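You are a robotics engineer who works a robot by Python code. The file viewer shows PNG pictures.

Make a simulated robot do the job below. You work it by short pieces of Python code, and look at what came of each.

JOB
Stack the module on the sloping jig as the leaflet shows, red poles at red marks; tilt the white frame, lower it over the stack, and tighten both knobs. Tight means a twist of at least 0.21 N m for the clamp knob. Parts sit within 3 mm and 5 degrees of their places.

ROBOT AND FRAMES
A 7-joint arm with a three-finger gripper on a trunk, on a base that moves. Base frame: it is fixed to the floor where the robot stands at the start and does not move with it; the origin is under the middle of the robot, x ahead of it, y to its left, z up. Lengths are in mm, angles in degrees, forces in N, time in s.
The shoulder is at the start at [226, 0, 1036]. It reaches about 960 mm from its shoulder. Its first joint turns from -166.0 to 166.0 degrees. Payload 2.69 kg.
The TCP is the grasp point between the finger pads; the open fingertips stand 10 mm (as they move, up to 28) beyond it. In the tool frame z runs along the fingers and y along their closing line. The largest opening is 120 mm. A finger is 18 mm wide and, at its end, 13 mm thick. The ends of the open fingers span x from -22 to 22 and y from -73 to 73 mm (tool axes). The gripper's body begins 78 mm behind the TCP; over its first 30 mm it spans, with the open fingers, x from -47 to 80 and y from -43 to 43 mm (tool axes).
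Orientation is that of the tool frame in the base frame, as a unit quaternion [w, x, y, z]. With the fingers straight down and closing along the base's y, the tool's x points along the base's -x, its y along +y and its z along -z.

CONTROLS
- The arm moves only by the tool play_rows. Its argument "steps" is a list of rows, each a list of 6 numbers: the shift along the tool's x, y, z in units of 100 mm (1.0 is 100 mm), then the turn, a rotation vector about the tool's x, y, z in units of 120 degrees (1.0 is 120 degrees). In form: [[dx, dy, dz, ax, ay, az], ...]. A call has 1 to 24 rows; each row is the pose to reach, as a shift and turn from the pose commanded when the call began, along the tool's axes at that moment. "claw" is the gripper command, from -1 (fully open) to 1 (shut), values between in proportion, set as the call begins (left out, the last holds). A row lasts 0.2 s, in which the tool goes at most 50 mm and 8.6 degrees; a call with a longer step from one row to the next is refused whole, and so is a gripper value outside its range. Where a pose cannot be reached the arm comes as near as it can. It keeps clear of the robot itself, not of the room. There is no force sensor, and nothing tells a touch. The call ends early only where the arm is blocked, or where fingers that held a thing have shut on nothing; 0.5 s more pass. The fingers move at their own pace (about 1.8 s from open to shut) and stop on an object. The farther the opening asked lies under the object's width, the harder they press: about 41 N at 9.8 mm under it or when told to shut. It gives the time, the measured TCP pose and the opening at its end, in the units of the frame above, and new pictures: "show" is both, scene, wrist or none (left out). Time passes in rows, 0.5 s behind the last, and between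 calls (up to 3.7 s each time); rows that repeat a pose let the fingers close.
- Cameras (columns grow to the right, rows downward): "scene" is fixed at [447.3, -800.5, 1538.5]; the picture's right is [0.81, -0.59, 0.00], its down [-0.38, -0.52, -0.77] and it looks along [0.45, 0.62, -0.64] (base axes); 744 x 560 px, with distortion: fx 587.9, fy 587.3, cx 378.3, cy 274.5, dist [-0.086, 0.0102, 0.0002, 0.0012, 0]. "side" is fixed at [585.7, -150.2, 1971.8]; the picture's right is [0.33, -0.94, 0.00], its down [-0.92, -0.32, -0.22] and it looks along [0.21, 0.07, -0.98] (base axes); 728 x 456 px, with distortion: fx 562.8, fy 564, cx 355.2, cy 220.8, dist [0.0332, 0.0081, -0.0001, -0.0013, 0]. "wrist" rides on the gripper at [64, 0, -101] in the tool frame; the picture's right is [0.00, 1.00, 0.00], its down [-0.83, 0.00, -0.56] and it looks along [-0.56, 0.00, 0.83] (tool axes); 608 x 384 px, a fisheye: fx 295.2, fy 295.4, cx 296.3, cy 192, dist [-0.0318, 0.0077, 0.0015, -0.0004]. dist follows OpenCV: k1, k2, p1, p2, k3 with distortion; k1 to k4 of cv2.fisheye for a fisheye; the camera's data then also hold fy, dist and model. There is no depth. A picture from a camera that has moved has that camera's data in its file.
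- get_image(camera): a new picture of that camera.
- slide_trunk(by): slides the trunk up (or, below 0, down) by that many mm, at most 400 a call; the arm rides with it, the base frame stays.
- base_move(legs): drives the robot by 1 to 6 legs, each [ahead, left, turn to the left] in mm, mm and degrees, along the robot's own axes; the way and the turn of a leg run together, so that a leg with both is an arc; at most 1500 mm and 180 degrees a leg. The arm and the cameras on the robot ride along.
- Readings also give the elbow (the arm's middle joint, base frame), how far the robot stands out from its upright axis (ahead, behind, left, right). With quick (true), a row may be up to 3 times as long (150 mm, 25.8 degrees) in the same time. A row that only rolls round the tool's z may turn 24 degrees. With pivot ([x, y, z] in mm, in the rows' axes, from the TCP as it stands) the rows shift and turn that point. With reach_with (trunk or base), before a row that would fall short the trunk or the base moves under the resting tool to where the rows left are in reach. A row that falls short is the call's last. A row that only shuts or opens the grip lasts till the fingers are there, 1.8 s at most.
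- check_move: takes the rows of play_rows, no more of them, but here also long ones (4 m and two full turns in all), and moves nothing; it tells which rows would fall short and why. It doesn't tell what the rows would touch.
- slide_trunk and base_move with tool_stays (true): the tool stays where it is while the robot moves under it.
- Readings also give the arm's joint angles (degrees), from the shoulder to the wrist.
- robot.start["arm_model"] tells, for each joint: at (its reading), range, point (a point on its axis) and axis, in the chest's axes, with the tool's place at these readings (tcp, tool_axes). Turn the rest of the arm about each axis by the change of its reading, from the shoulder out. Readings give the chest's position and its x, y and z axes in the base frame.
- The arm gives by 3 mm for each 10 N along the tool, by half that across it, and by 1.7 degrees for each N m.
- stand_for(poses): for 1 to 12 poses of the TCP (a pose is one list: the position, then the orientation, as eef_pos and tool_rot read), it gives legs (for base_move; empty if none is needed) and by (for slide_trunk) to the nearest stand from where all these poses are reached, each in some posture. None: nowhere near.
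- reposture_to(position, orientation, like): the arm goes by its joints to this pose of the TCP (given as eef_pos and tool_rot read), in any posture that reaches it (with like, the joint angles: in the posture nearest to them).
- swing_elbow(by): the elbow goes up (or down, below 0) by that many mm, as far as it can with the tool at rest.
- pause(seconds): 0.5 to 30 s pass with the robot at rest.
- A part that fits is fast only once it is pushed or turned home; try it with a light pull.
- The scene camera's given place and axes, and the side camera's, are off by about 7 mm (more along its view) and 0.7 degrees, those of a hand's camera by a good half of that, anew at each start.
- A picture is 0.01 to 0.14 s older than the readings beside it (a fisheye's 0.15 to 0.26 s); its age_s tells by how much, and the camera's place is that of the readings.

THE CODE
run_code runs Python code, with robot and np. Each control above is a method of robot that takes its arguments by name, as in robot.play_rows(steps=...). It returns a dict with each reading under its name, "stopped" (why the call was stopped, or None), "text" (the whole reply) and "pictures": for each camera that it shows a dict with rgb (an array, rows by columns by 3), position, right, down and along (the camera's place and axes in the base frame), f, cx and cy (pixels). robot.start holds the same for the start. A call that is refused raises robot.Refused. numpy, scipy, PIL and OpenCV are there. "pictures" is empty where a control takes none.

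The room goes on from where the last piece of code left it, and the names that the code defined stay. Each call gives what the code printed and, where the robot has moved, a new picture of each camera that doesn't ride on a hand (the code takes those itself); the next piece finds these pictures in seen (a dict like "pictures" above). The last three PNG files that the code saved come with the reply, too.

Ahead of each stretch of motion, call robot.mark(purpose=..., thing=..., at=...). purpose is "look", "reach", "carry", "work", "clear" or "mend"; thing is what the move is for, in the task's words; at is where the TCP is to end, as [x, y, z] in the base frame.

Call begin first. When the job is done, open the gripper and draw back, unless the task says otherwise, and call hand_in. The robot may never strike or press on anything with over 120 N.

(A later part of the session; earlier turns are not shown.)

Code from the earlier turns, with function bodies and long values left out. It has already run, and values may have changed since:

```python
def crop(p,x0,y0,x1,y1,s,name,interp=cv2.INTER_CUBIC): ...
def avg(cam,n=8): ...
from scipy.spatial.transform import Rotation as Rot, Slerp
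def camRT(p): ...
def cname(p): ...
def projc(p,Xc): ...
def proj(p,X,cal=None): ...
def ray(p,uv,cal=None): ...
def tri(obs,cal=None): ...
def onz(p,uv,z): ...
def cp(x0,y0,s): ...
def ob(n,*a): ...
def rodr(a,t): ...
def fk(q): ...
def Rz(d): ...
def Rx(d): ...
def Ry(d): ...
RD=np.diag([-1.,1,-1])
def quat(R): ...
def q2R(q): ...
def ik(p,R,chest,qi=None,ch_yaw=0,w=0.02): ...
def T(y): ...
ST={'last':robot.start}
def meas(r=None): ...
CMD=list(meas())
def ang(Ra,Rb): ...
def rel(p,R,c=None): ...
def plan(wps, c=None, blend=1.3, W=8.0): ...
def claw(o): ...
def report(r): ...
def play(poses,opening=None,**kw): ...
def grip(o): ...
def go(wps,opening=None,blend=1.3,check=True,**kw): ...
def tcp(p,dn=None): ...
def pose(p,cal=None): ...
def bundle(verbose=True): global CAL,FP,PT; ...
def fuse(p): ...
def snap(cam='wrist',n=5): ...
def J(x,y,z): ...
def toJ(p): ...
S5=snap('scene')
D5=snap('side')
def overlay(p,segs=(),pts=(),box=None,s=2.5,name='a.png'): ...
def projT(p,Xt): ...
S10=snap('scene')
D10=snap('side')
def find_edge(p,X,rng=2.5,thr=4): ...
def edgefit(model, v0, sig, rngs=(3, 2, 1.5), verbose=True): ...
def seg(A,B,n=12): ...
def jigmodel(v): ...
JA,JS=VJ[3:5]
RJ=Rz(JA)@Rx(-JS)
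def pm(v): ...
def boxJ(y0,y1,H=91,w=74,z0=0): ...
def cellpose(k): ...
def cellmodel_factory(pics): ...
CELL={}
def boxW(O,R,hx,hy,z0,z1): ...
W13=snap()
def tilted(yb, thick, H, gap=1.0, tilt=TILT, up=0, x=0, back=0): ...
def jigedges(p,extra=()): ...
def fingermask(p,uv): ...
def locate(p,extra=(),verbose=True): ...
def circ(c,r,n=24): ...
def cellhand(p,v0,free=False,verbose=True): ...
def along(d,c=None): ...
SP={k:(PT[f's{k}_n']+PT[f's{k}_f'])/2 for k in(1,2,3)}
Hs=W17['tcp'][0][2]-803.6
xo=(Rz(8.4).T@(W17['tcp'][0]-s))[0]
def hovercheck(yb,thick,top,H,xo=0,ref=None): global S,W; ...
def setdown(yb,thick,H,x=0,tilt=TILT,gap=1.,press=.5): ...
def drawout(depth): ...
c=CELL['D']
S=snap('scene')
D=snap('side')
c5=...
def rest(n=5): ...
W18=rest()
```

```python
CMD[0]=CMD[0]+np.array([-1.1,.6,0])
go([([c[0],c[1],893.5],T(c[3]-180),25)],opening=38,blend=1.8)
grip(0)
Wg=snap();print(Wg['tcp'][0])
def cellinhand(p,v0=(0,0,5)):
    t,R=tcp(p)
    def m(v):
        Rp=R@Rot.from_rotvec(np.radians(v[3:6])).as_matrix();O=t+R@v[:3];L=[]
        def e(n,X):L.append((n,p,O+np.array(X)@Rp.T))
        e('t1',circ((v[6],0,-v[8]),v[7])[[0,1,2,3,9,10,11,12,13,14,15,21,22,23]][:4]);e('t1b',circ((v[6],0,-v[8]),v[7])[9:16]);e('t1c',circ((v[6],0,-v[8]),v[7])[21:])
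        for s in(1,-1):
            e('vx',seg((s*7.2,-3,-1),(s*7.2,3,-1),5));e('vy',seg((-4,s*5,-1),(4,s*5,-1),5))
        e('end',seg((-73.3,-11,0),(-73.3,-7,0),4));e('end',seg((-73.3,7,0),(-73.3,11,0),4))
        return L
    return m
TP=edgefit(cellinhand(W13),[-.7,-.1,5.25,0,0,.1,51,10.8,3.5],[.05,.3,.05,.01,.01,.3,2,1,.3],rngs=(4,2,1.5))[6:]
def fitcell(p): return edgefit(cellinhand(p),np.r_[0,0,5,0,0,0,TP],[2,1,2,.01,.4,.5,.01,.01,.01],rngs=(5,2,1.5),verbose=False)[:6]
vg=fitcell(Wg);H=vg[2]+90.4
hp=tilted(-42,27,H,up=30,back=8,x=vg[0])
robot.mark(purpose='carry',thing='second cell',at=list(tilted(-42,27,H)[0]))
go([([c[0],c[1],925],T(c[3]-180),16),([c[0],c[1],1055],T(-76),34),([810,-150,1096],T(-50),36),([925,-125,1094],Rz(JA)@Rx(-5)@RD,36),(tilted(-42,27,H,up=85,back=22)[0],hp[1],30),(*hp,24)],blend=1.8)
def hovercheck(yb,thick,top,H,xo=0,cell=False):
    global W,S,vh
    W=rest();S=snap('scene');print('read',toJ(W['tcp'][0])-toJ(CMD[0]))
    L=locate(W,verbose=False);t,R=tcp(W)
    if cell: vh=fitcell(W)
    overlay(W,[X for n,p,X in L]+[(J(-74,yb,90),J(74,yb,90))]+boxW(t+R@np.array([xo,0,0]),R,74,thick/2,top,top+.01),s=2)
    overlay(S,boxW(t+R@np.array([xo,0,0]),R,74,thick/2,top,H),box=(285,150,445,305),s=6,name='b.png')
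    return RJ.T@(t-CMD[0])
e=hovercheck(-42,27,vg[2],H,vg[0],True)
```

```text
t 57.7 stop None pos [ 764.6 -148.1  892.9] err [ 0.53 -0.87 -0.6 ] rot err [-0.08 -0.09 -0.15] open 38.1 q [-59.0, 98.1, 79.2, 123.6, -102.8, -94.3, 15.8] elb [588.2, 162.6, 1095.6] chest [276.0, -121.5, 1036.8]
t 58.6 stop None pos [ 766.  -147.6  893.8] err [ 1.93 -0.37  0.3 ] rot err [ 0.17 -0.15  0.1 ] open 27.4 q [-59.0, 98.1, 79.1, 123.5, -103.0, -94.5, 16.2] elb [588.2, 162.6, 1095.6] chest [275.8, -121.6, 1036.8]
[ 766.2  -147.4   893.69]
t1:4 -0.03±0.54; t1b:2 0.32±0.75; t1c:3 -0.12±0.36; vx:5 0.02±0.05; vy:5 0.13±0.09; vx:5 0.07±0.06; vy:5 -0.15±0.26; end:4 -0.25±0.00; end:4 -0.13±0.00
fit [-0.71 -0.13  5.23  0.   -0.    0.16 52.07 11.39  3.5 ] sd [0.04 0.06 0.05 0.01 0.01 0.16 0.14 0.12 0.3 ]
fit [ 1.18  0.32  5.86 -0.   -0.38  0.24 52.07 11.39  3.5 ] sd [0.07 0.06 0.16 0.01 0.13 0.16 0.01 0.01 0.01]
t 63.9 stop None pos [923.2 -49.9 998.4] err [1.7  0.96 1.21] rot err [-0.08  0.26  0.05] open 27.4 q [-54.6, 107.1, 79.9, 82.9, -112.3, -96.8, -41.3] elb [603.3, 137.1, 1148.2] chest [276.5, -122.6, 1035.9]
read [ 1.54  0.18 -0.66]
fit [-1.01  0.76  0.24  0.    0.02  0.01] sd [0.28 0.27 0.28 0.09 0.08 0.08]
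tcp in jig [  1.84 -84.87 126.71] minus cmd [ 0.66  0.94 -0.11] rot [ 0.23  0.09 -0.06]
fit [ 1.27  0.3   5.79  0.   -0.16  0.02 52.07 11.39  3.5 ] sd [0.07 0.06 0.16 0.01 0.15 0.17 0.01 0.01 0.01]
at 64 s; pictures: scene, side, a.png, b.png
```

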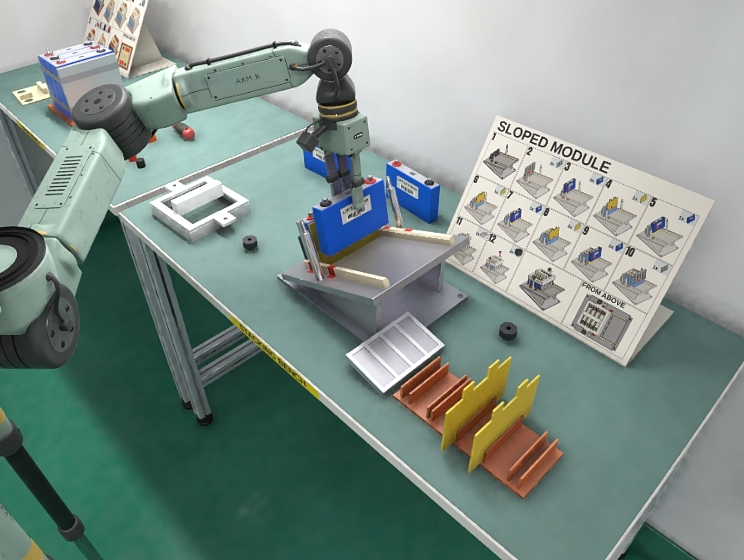

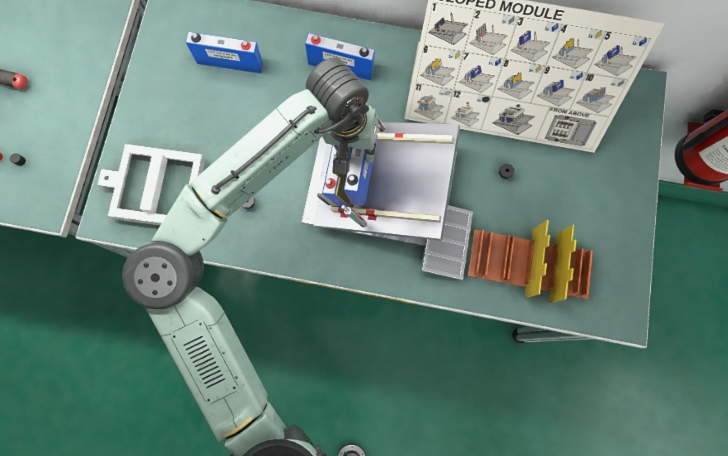

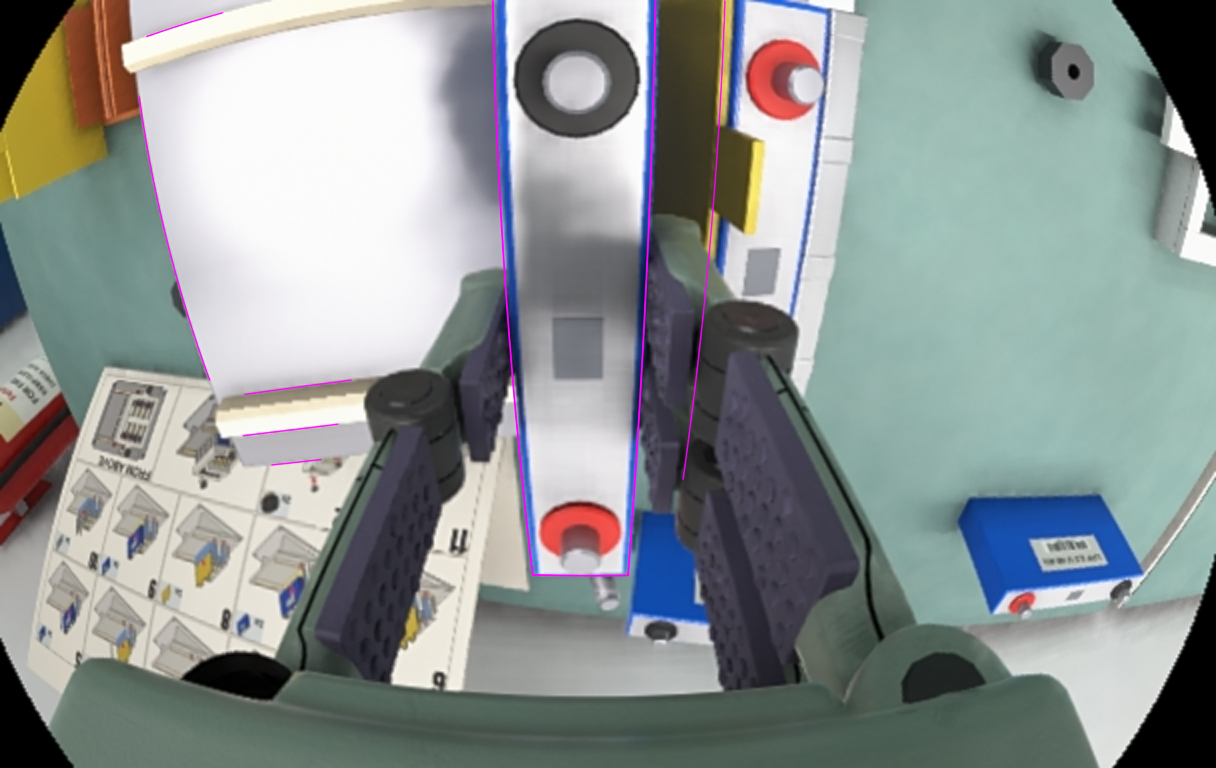

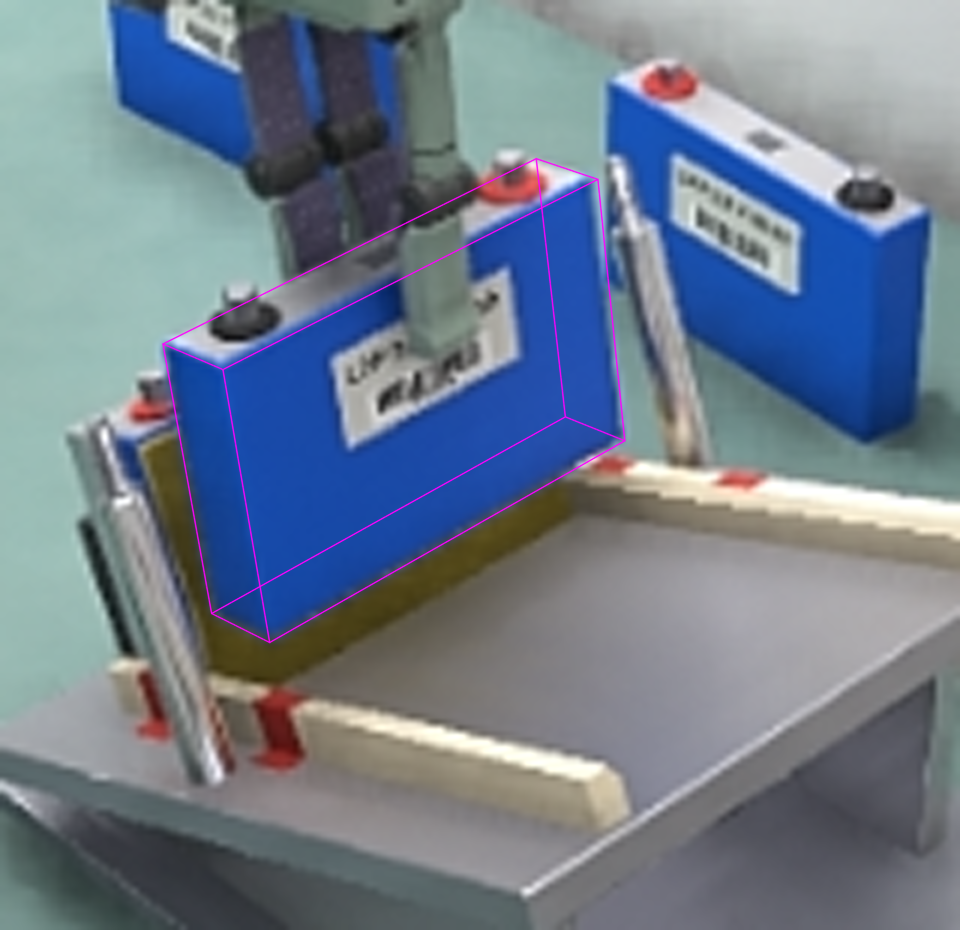

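```python
CMD[0]=CMD[0]+RJ@np.array([1.0,.6,0])
setdown(-42.5,27,H,vh[0],gap=.8)
robot.mark(purpose='clear',thing='second cell',at=list(along([0,0,-70])))
grip(33);drawout(23)
s=SP[2]
robot.mark(purpose='reach',thing='second spacer',at=[*s[:2],905])
go([([925,-220,1035],Rz(JA)@Rx(-3)@RD),([s[0]+4,s[1]+14,1005],T(8.4)),([s[0],s[1],960],T(8.4),25)],opening=20,blend=1.8)
W=rest();S=snap('scene');print(W['tcp'][0]-CMD[0])
overlay(W,boxJ(-42,-69),pts=[v for k,v in PT.items() if k[:2] in ('s2','s3','k2')],s=2)
overlay(S,boxJ(-42,-69),box=(285,160,425,300),s=7,name='b.png')
D=snap('side');overlay(D,boxJ(-42,-69),box=(290,100,420,240),s=7,name='c.png')
```

```text
t 65.8 stop None pos [922.5 -53.8 966.2] err [0.35 0.67 0.25] rot err [0.16 0.16 0.05] open 27.4 q [-55.1, 104.4, 81.0, 86.0, -109.9, -94.3, -42.7] elb [601.6, 142.1, 1134.6] chest [276.5, -122.6, 1035.9]
set down, off by [ 1.21  0.31 -0.11]
t 66.4 stop None pos [923.3 -53.2 966. ] err [1.15 1.27 0.05] rot err [0.16 0.16 0.05] open 32.9 q [-55.1, 104.3, 81.0, 85.9, -109.8, -94.3, -42.6] elb [601.6, 142.1, 1134.6] chest [276.0, -122.5, 1036.1]
t 68.2 stop None pos [ 921.9  -44.  1035.4] err [ 1.52 -0.97  0.39] rot err [0.27 0.17 0.05] open 32.9 q [-54.4, 110.1, 77.8, 79.5, -114.6, -99.8, -39.7] elb [601.7, 129.0, 1166.6] chest [276.1, -122.6, 1035.4]
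t 71.2 stop None pos [ 875.8 -448.9  961.8] err [ 0.66 -1.1   1.8 ] rot err [-0.21 -0.25  0.14] open 19.7 q [-5.0, 111.2, 92.9, 73.5, -110.9, -93.3, -76.9] elb [713.6, -128.9, 1163.2] chest [276.1, -122.7, 1035.5]
[ 1.68 -1.14  1.65]
at 72 s; pictures: scene, side, a.png, b.png, c.png
```

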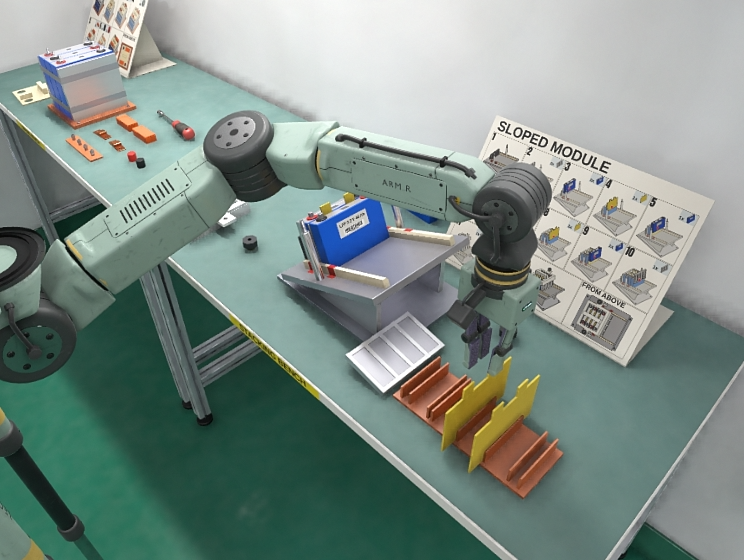

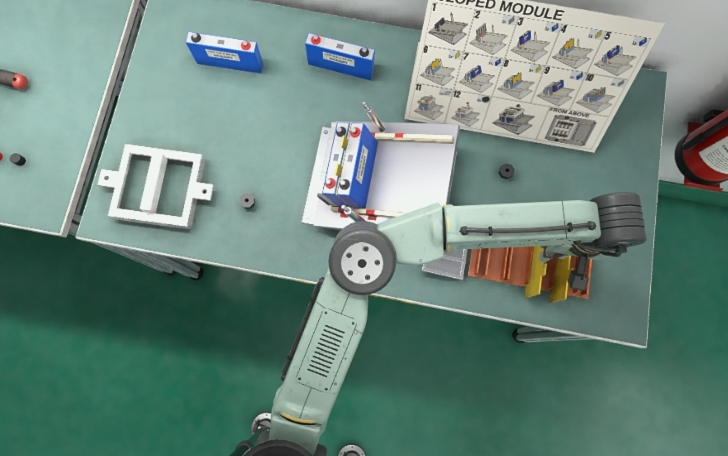

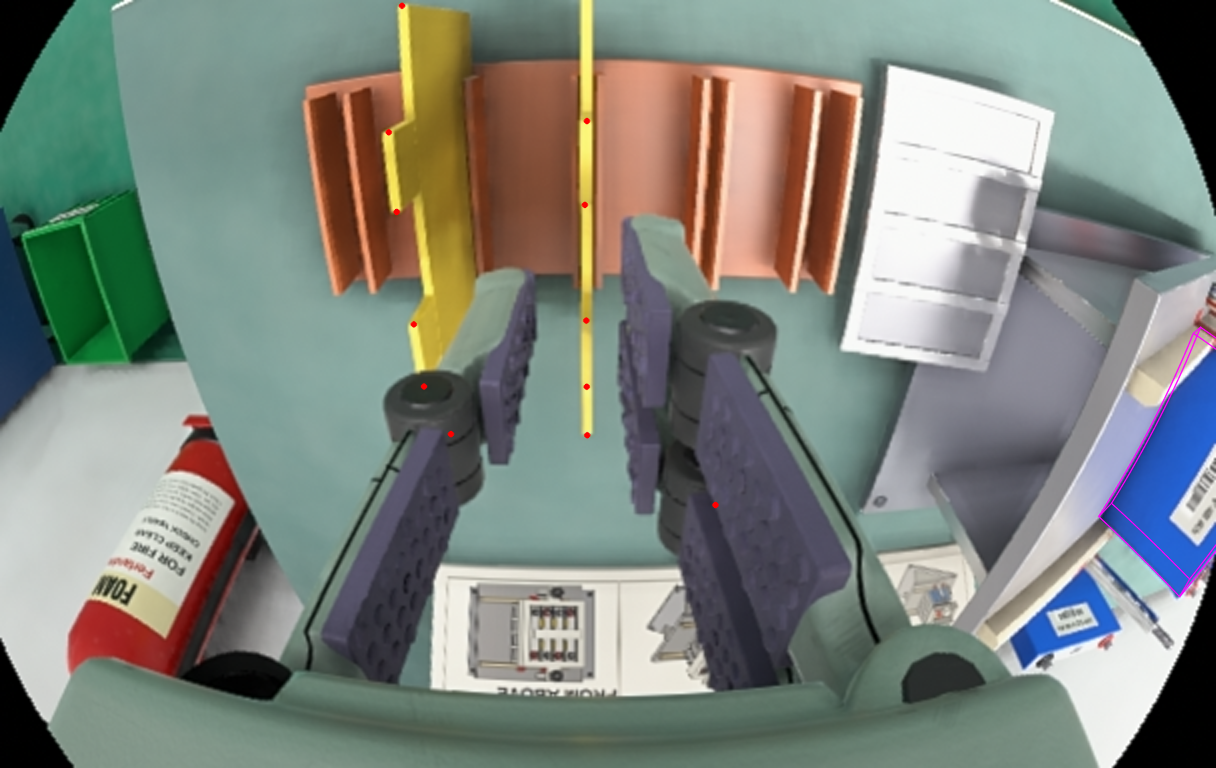

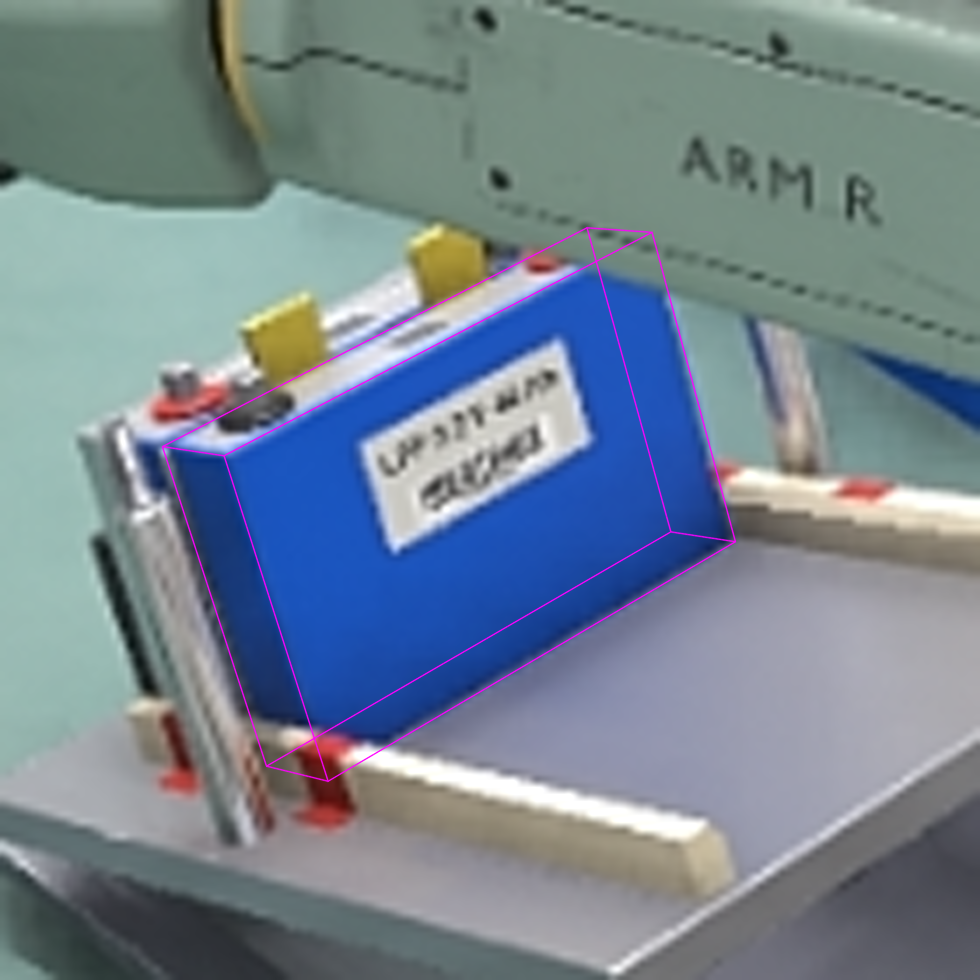

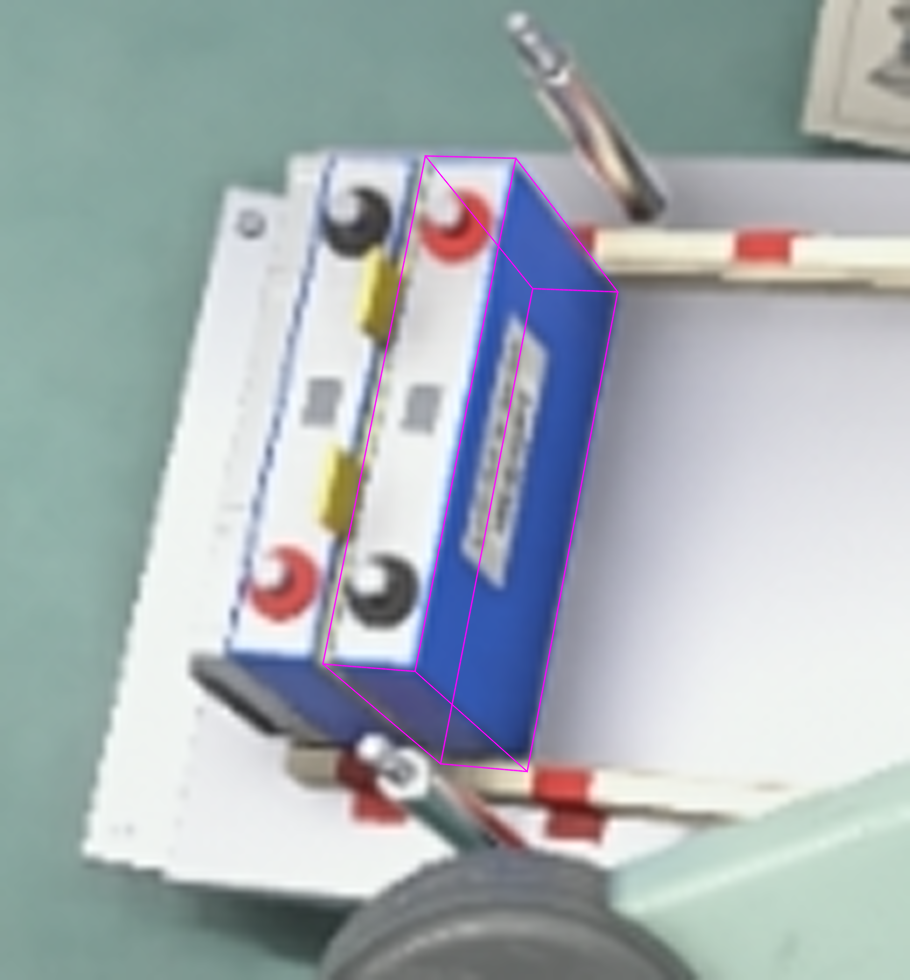

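```python
def takespacer(k,yb,name):
    global Hs,xo,Wg,e
    s=SP[k]
    CMD[0]=CMD[0]+.7*(W['tcp'][0]-CMD[0])
    go([([s[0],s[1],905],T(8.4),25)],opening=16,blend=1.8)
    grip(0)
    Wg=snap();Hs=Wg['tcp'][0][2]-803.6;xo=(Rz(8.4).T@(Wg['tcp'][0]-s))[0];print(Hs,xo)
    hp=tilted(yb,3,Hs,up=30,back=8,x=xo,tilt=14)
    robot.mark(purpose='carry',thing=name,at=list(tilted(yb,3,Hs,tilt=14)[0]))
    go([([s[0],s[1],938],T(8.4),12),([s[0]+3,s[1]+5,1020],T(8.4),34),([915,-345,1080],T(8.4),38),([946,-200,1086],Rz(JA)@Rx(-4)@RD,38),(tilted(yb,3,Hs,up=75,back=25,tilt=14)[0],hp[1],34),(*hp,24)],blend=1.8)
    e=hovercheck(yb,3,Hs-89.5,Hs,xo)
takespacer(2,-69.3,'second spacer')
```

```text
t 73.1 stop None pos [ 873.8 -448.   905.4] err [-1.34 -0.2   0.4 ] rot err [-0.21 -0.25  0.14] open 15.5 q [-6.2, 107.2, 95.5, 78.0, -107.8, -88.5, -79.0] elb [723.3, -119.0, 1138.9] chest [276.0, -122.7, 1036.3]
t 74.1 stop None pos [ 873.9 -447.8  905.3] err [-1.24 -0.    0.3 ] rot err [-0.21 -0.25  0.14] open 3.3 q [-6.2, 107.2, 95.5, 78.0, -107.7, -88.5, -79.0] elb [723.3, -119.0, 1138.9] chest [276.0, -122.6, 1036.2]
101.62515861363295 -0.8856245569701726
t 78.8 stop None pos [ 920.7  -68.4 1005.1] err [-1.29 -0.87 -0.7 ] rot err [-0.44 -0.06  0.31] open 3.3 q [-53.1, 108.5, 79.8, 84.1, -112.4, -96.9, -43.8] elb [606.0, 128.3, 1155.8] chest [275.7, -121.5, 1036.3]
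read [-1.1  -0.79 -1.55]
fit [-1.45  0.47  0.3  -0.05  0.16  0.2 ] sd [0.47 0.35 0.32 0.11 0.14 0.15]
tcp in jig [  -3.34 -104.59  127.94] minus cmd [-2.46 -0.25 -1.03] rot [-0.06  0.35 -0.13]
at 79 s; pictures: scene, side, a.png, b.png
```

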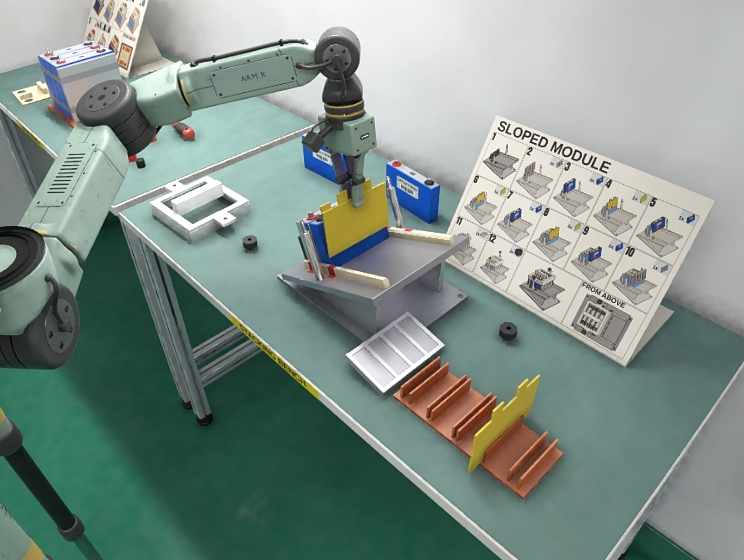

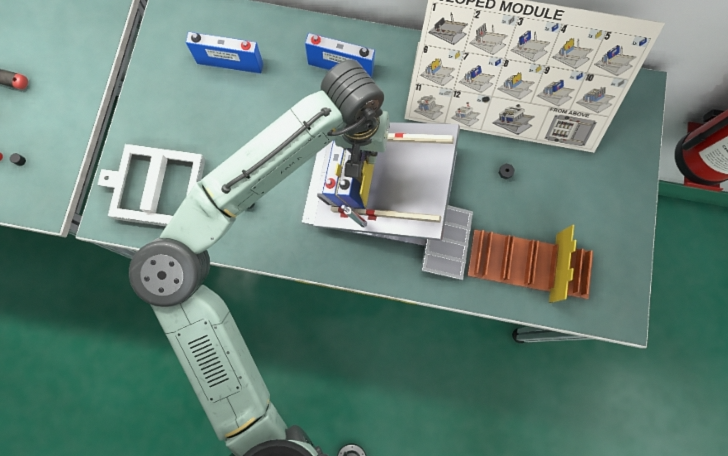

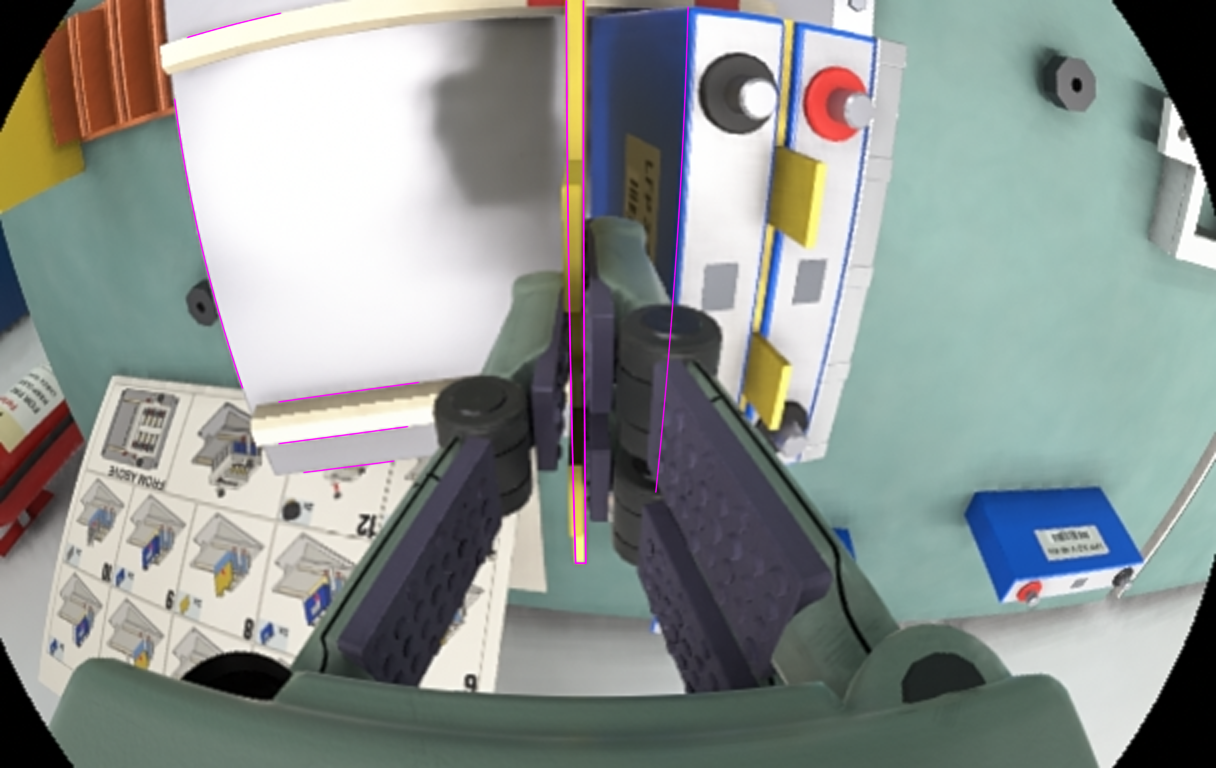

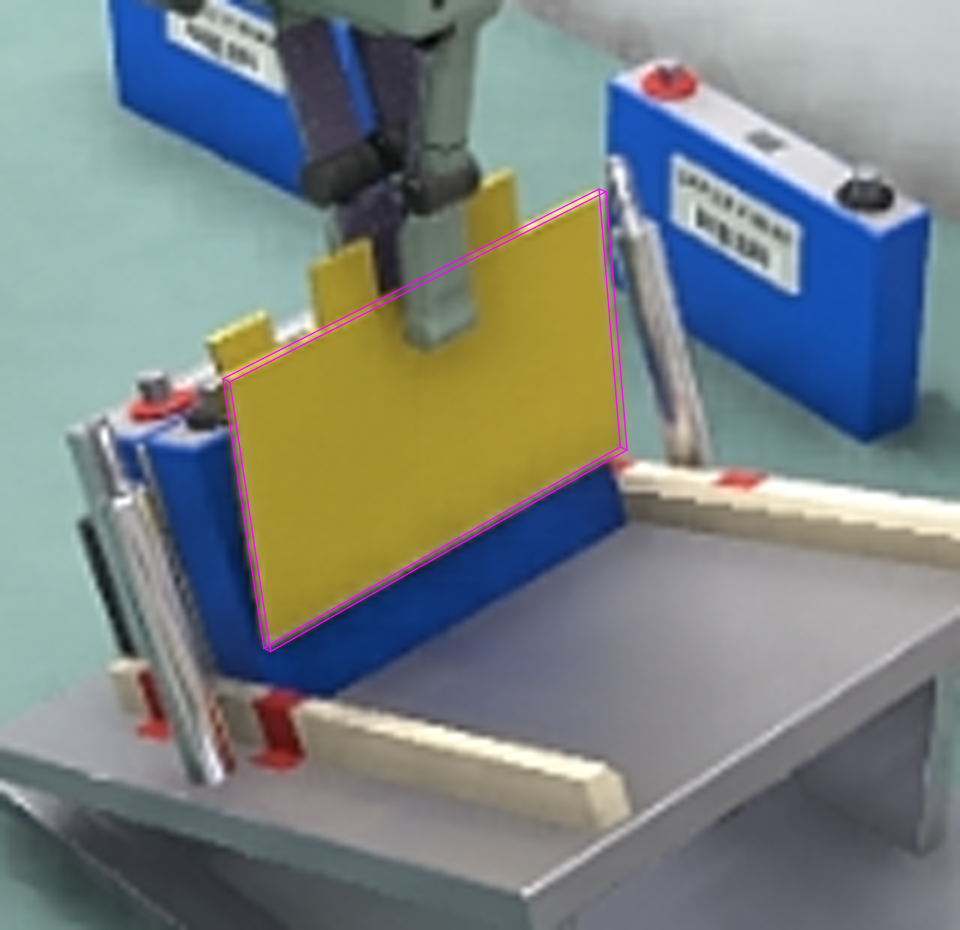

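```python
def putspacer(yb,name,corr):
    CMD[0]=CMD[0]+RJ@np.array(corr)
    setdown(yb,3,Hs,xo,14,gap=.9)
    robot.mark(purpose='clear',thing=name,at=list(along([0,0,-70])))
    grip(12.5);R=CMD[1]
    go([(along([0,0,-28]),R,12),(along([0,1,-42]),R,8),(along([0,0,-70]),R,25)],blend=1.2)
putspacer(-69.3,'second spacer',[-1.8,-.3,-1.1])
c=CELL['B']
robot.mark(purpose='reach',thing='third cell',at=[c[0],c[1],894])
def drive(legs,**kw):
    r=robot.base_move(legs=legs,**kw);ST['last']=r;CMD[:]=meas(r);report(r);assert not r['stopped']
    CMD[:]=snap(n=1)['tcp']
drive([[135,110,0]])
go([([1150,70,1010],T(-70)),([c[0],c[1],945],T(c[3]-180),25)],opening=42,blend=1.8)
def lookcell(c,y0,y1):
    global W,S,D
    W=rest();S=snap('scene');print(W['tcp'][0]-CMD[0])
    t,R=tcp(W);v0=R.T@(np.r_[c[:2],889]-t)
    v=edgefit(cellinhand(W),np.r_[v0,0,0,0,TP],[2,2,.5,.01,.1,.5,.01,.01,.01],rngs=(4,2,1.5),verbose=False);print('expected',v0)
    overlay(W,boxW(np.r_[c[:2],889],Rz(c[3]),74,13.5,0,-90),s=2)
    overlay(S,boxJ(y0,y1),box=(290,160,440,300),s=7,name='b.png');return v
v=lookcell(c,-69,-72)
```

```text
t 80.7 stop None pos [924.3 -69.4 975.4] err [1.8  1.39 0.98] rot err [-0.11  0.19  0.28] open 3.3 q [-53.0, 105.7, 81.2, 85.4, -110.3, -95.0, -44.2] elb [609.3, 132.2, 1139.5] chest [275.8, -121.5, 1036.3]
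set down, off by [2.47 0.22 0.57]
t 81.3 stop None pos [924.3 -69.5 975.4] err [1.8  1.29 0.98] rot err [-0.11  0.19  0.28] open 12.0 q [-53.0, 105.7, 81.2, 85.4, -110.3, -95.0, -44.2] elb [609.3, 132.2, 1139.5] chest [275.7, -121.5, 1036.3]
t 83.2 stop None pos [ 922.8  -61.6 1044. ] err [1.59 0.91 0.09] rot err [-0.11  0.2   0.4 ] open 12.0 q [-51.9, 111.4, 78.2, 78.6, -114.8, -100.6, -41.3] elb [608.4, 118.5, 1174.8] chest [275.7, -121.6, 1036.1]
t 85.0 stop None pos [1055.4   51.2 1044. ] err [0. 0. 0.] rot err [0. 0. 0.] open 12.0 q [-51.9, 111.4, 78.2, 78.6, -114.8, -100.6, -41.4] elb [741.8, 234.0, 1177.0] chest [411.1, -9.0, 1036.2]
t 88.4 stop None pos [1166.7   75.8  945.3] err [0.99 1.19 0.3 ] rot err [ 0.08 -0.08 -0.09] open 41.7 q [-33.7, 101.0, 84.5, 51.9, -95.5, -101.2, 66.8] elb [826.2, 159.4, 1107.3] chest [411.3, -8.7, 1035.8]
[1.8  1.02 0.52]
fit [-1.41 -1.13 57.29 -0.    0.05  0.43 52.07 11.39  3.5 ] sd [0.1  0.08 0.25 0.01 0.11 0.25 0.01 0.01 0.01]
expected [-0.81 -1.8  56.53]
at 89 s; pictures: scene, side, a.png, b.png
```

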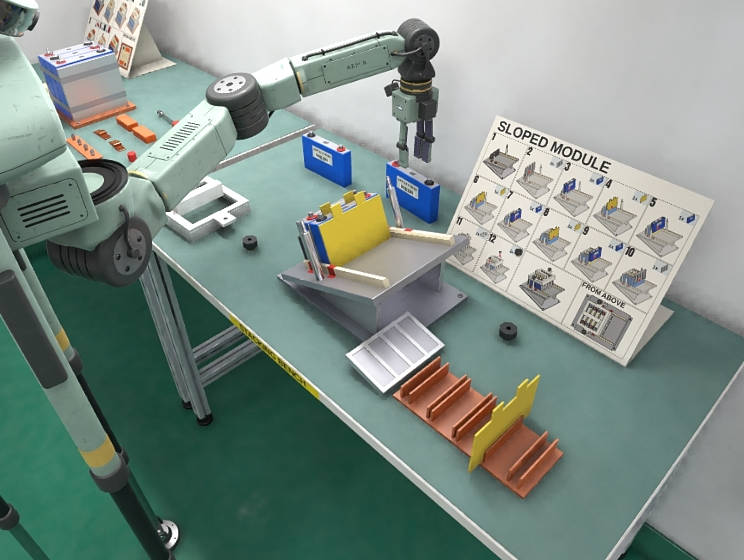

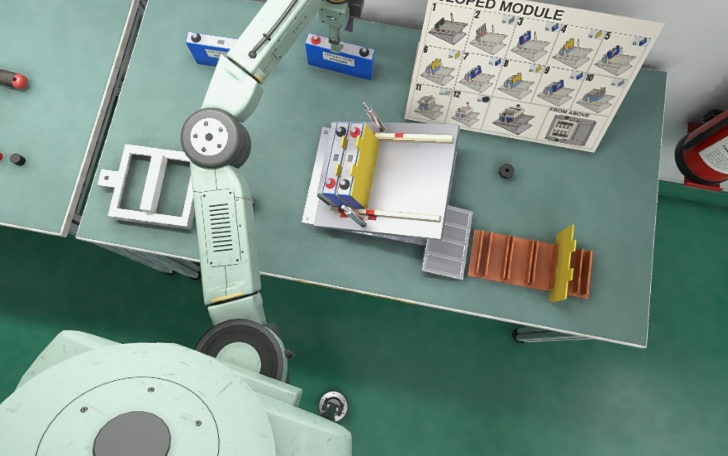

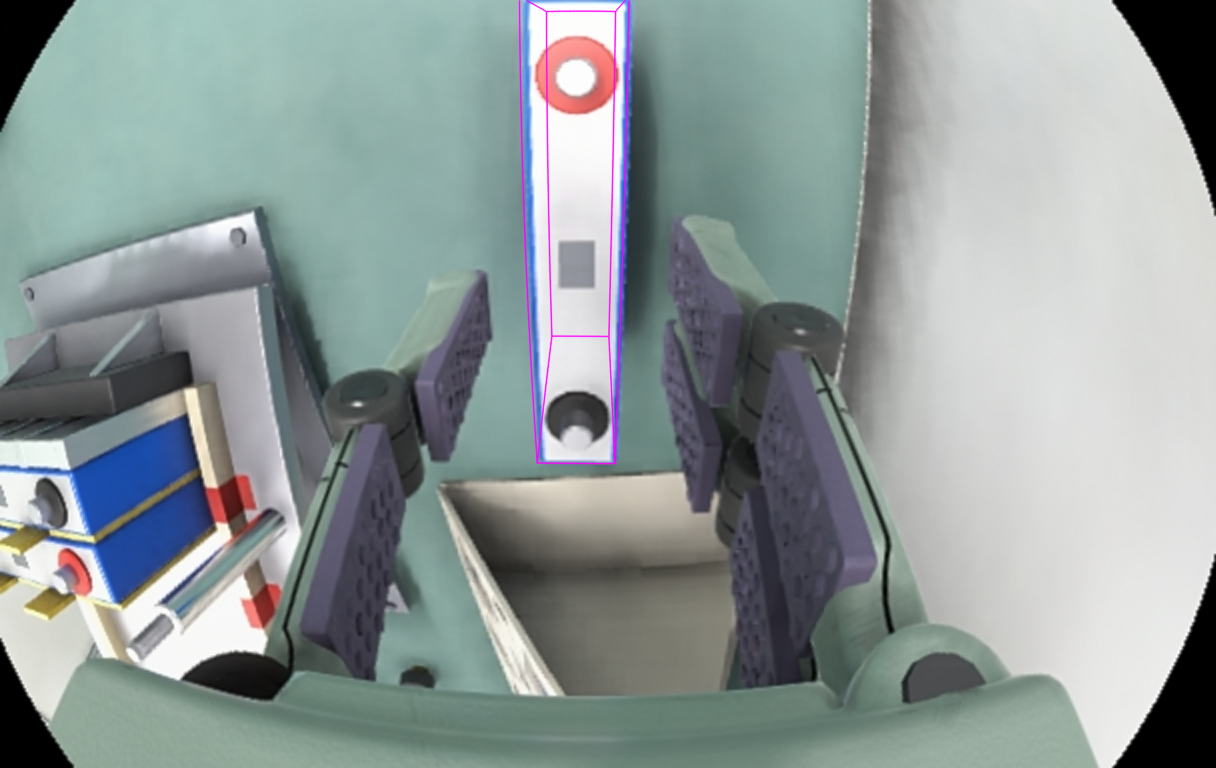

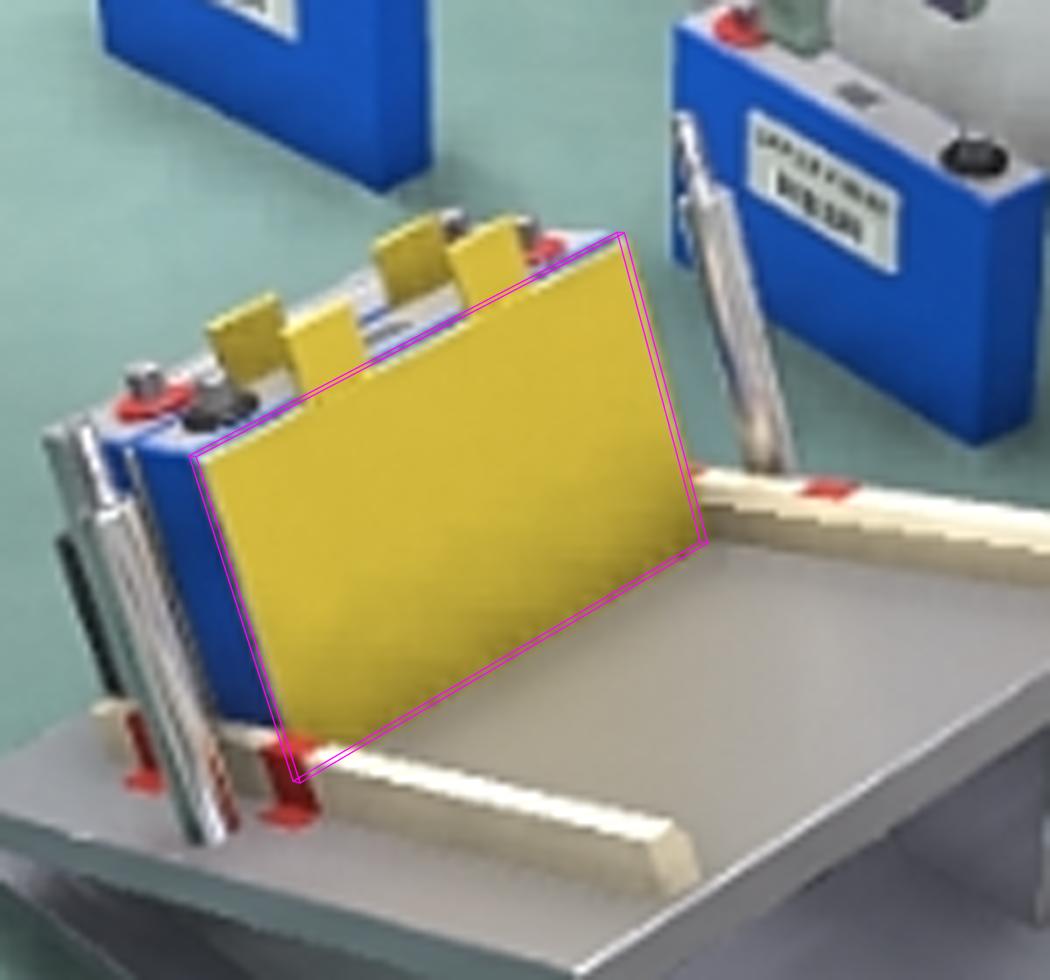

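```python
def takecell(c,v,yb,name,via):
    global vg,H,e
    t,R=W['tcp'];CMD[0]=CMD[0]+.8*(t-CMD[0]);g=(t+R@v[:3]+np.r_[c[:2],889])/2
    go([([g[0],g[1],893.5],T(c[3]-180),25)],opening=38,blend=1.8)
    grip(0)
    vg=fitcell(snap());H=vg[2]+90.4
    hp=tilted(yb,27,H,up=30,back=8,x=vg[0])
    robot.mark(purpose='carry',thing=name,at=list(tilted(yb,27,H)[0]))
    go([([g[0],g[1],925],T(c[3]-180),16),*via,(tilted(yb,27,H,up=95,back=22)[0],hp[1],34),(*hp,24)],blend=1.8)
    e=hovercheck(yb,27,vg[2],H,vg[0],True)
takecell(c,v,-72.5,'third cell',[([1155,70,1040],T(-80),34),([1110,40,1102],T(-62),36),([945,-85,1106],Rz(2)@Rx(-5)@RD,36)])
```

```text
t 90.1 stop None pos [1165.6   74.7  894.4] err [-0.47  0.36  0.9 ] rot err [ 0.08  0.08 -0.09] open 38.0 q [-35.7, 97.5, 87.0, 56.3, -94.6, -96.7, 64.9] elb [820.7, 170.2, 1086.2] chest [410.0, -8.6, 1034.9]
t 91.0 stop None pos [1165.6   74.8  894.2] err [-0.47  0.46  0.7 ] rot err [ 0.08  0.08 -0.09] open 27.2 q [-35.7, 97.5, 86.9, 56.4, -94.6, -96.7, 64.9] elb [820.7, 170.2, 1086.2] chest [410.1, -8.5, 1034.9]
fit [-1.48 -0.22  4.49  0.    0.24  0.09 52.07 11.39  3.5 ] sd [0.08 0.06 0.16 0.01 0.12 0.15 0.01 0.01 0.01]
t 95.9 stop None pos [ 922.1  -79.1 1007.9] err [-1.16  0.51  1.19] rot err [ 0.06 -0.07  0.18] open 27.2 q [-55.8, 109.2, 70.2, 112.8, -118.2, -92.2, -71.4] elb [723.4, 249.4, 1167.0] chest [410.5, -8.6, 1035.4]
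read [-1.22  0.22  0.4 ]
fit [-0.65  0.14  0.07 -0.01  0.21  0.11] sd [0.48 0.32 0.34 0.09 0.16 0.14]
tcp in jig [  -3.31 -115.59  126.05] minus cmd [-1.84  0.41  0.55] rot [ 0.03  0.16 -0.17]
fit [-1.65 -0.24  4.7   0.   -0.18  0.35 52.06 11.39  3.5 ] sd [0.09 0.06 0.17 0.01 0.14 0.19 0.01 0.01 0.01]
at 96 s; pictures: scene, side, a.png, b.png
```

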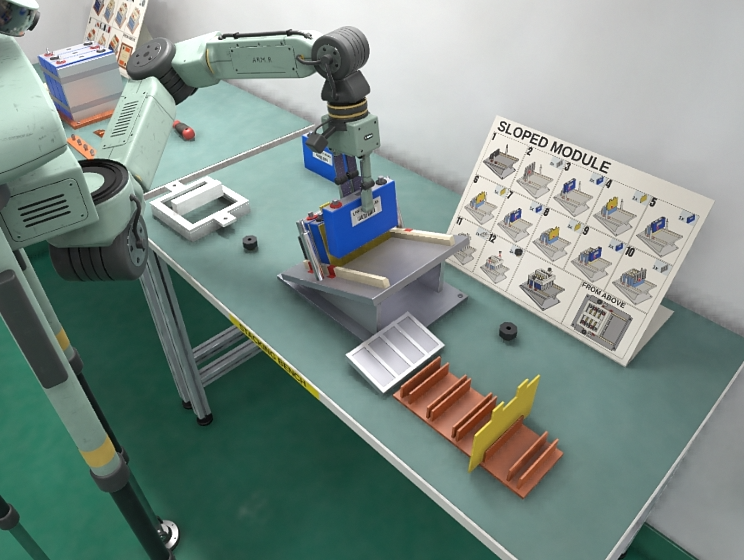

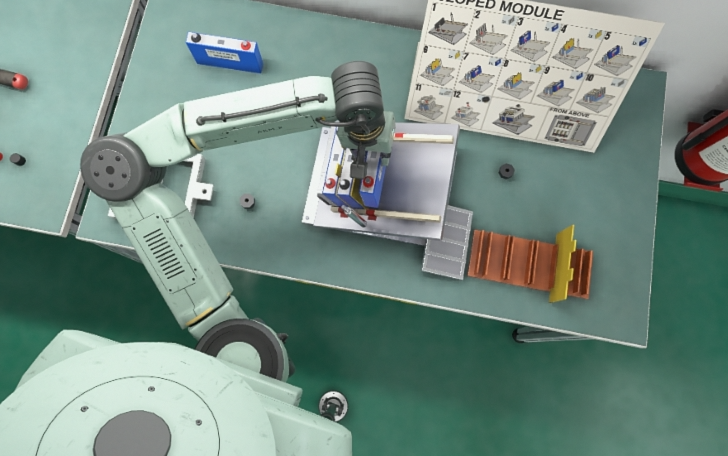

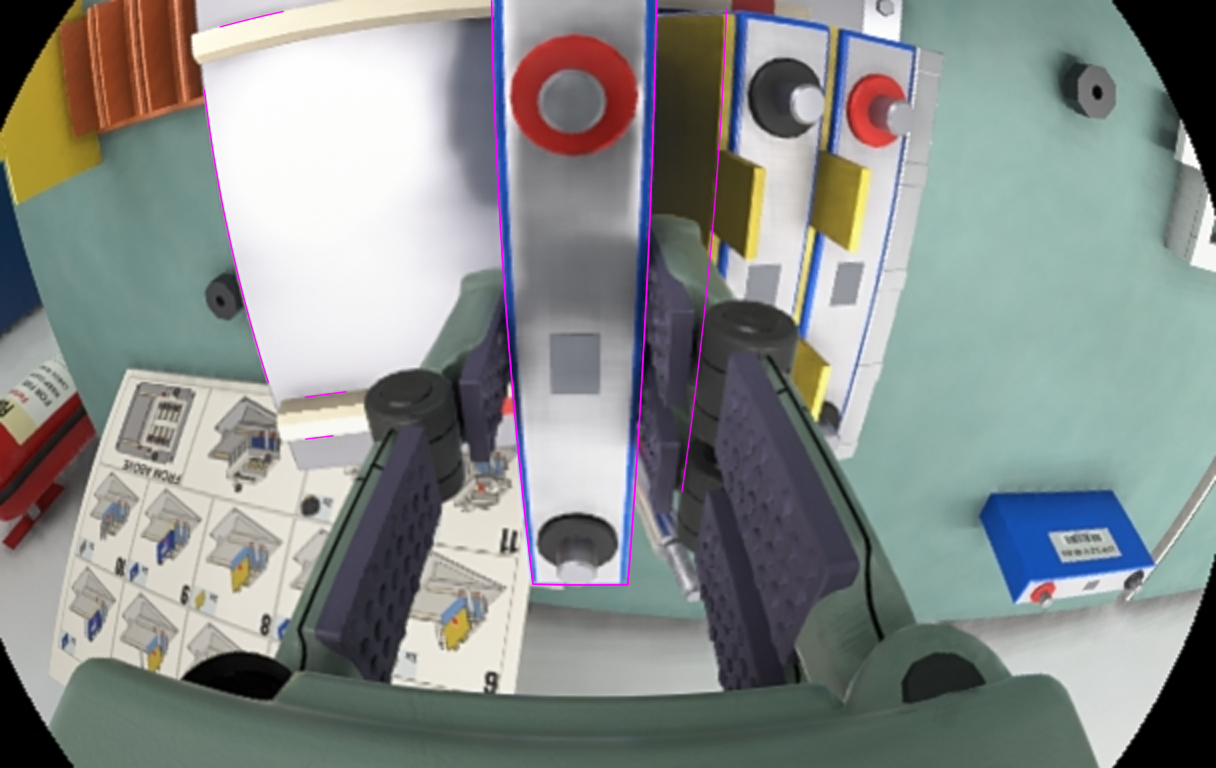

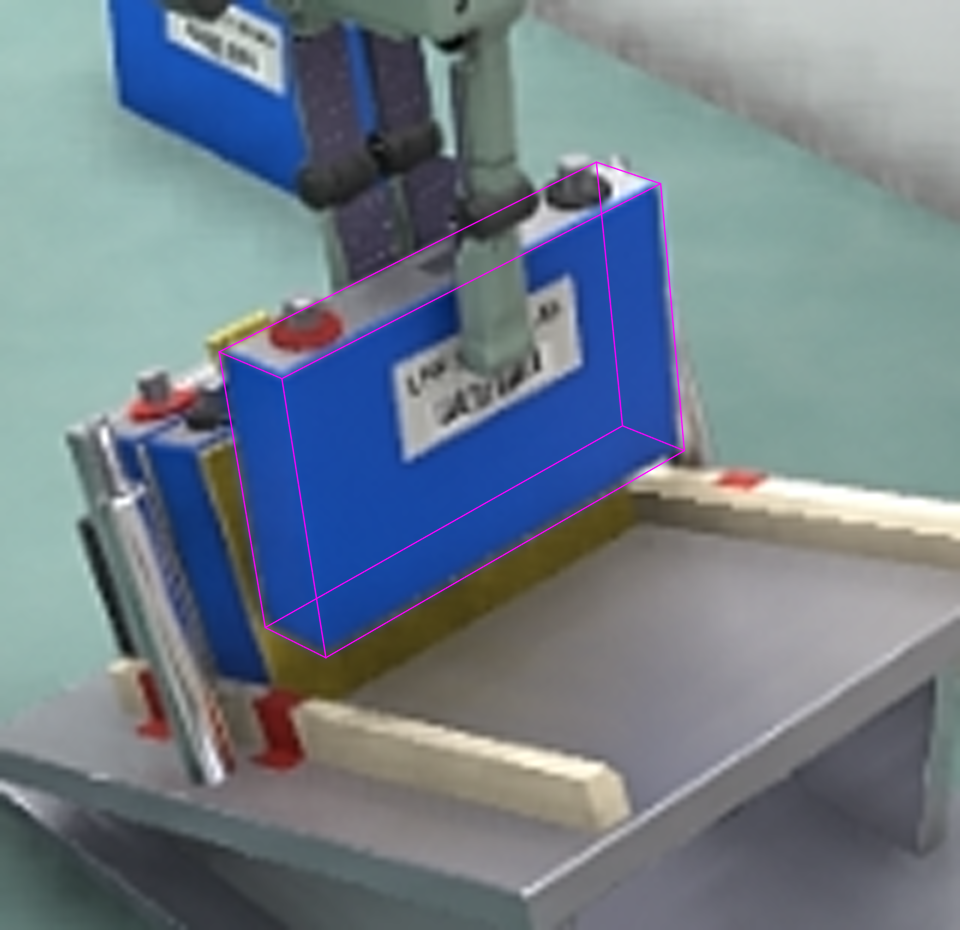

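```python
CMD[0]=CMD[0]+RJ@np.array([-.9,.3,.4])
setdown(-72.8,27,H,vh[0],gap=.8)
robot.mark(purpose='clear',thing='third cell',at=list(along([0,0,-70])))
grip(33);drawout(24)
s=SP[3]
robot.mark(purpose='reach',thing='third spacer',at=[*s[:2],905])
go([([925,-260,1040],Rz(JA)@Rx(-3)@RD),([s[0]+4,s[1]+14,1005],T(8.4)),([s[0],s[1],960],T(8.4),25)],opening=20,blend=1.8)
W=rest();S=snap('scene');print(W['tcp'][0]-CMD[0]);W20=W
overlay(W,boxJ(-72,-99),pts=[v for k,v in PT.items() if k[:2] in ('s3','k2')],s=2)
overlay(S,boxJ(-72,-99),box=(295,160,435,300),s=7,name='b.png')
D=snap('side');overlay(D,boxJ(-72,-99),box=(290,100,420,240),s=7,name='c.png')
```

```text
t 97.8 stop None pos [924.7 -81.6 976. ] err [1.08 1.48 0.6 ] rot err [ 0.07 -0.18  0.19] open 27.2 q [-55.5, 106.8, 73.1, 115.3, -114.8, -89.8, -72.5] elb [731.3, 253.7, 1150.7] chest [410.4, -8.5, 1035.4]
set down, off by [1.26 0.27 0.21]
t 98.5 stop None pos [924.4 -81.3 976.1] err [0.78 1.78 0.7 ] rot err [ 0.07 -0.18  0.19] open 32.7 q [-55.4, 106.7, 73.1, 115.2, -114.8, -89.9, -72.5] elb [731.3, 253.7, 1150.7] chest [409.6, -8.3, 1036.3]
t 100.3 stop None pos [ 922.   -71.7 1045.8] err [ 0.15 -0.06  1.34] rot err [ 0.07 -0.18  0.19] open 32.7 q [-56.2, 111.3, 66.7, 109.4, -121.2, -95.7, -70.0] elb [720.9, 247.0, 1180.4] chest [409.4, -8.4, 1036.8]
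t 103.2 stop None pos [ 882.4 -496.5  958.5] err [-0.32  0.77 -1.5 ] rot err [-0.12  0.11  0.14] open 19.7 q [17.2, 108.7, 91.8, 68.7, -108.3, -95.2, -94.5] elb [823.9, -140.8, 1148.8] chest [409.6, -8.4, 1036.3]
[-0.55  0.38 -1.34]
at 104 s; pictures: scene, side, a.png, b.png, c.png
```

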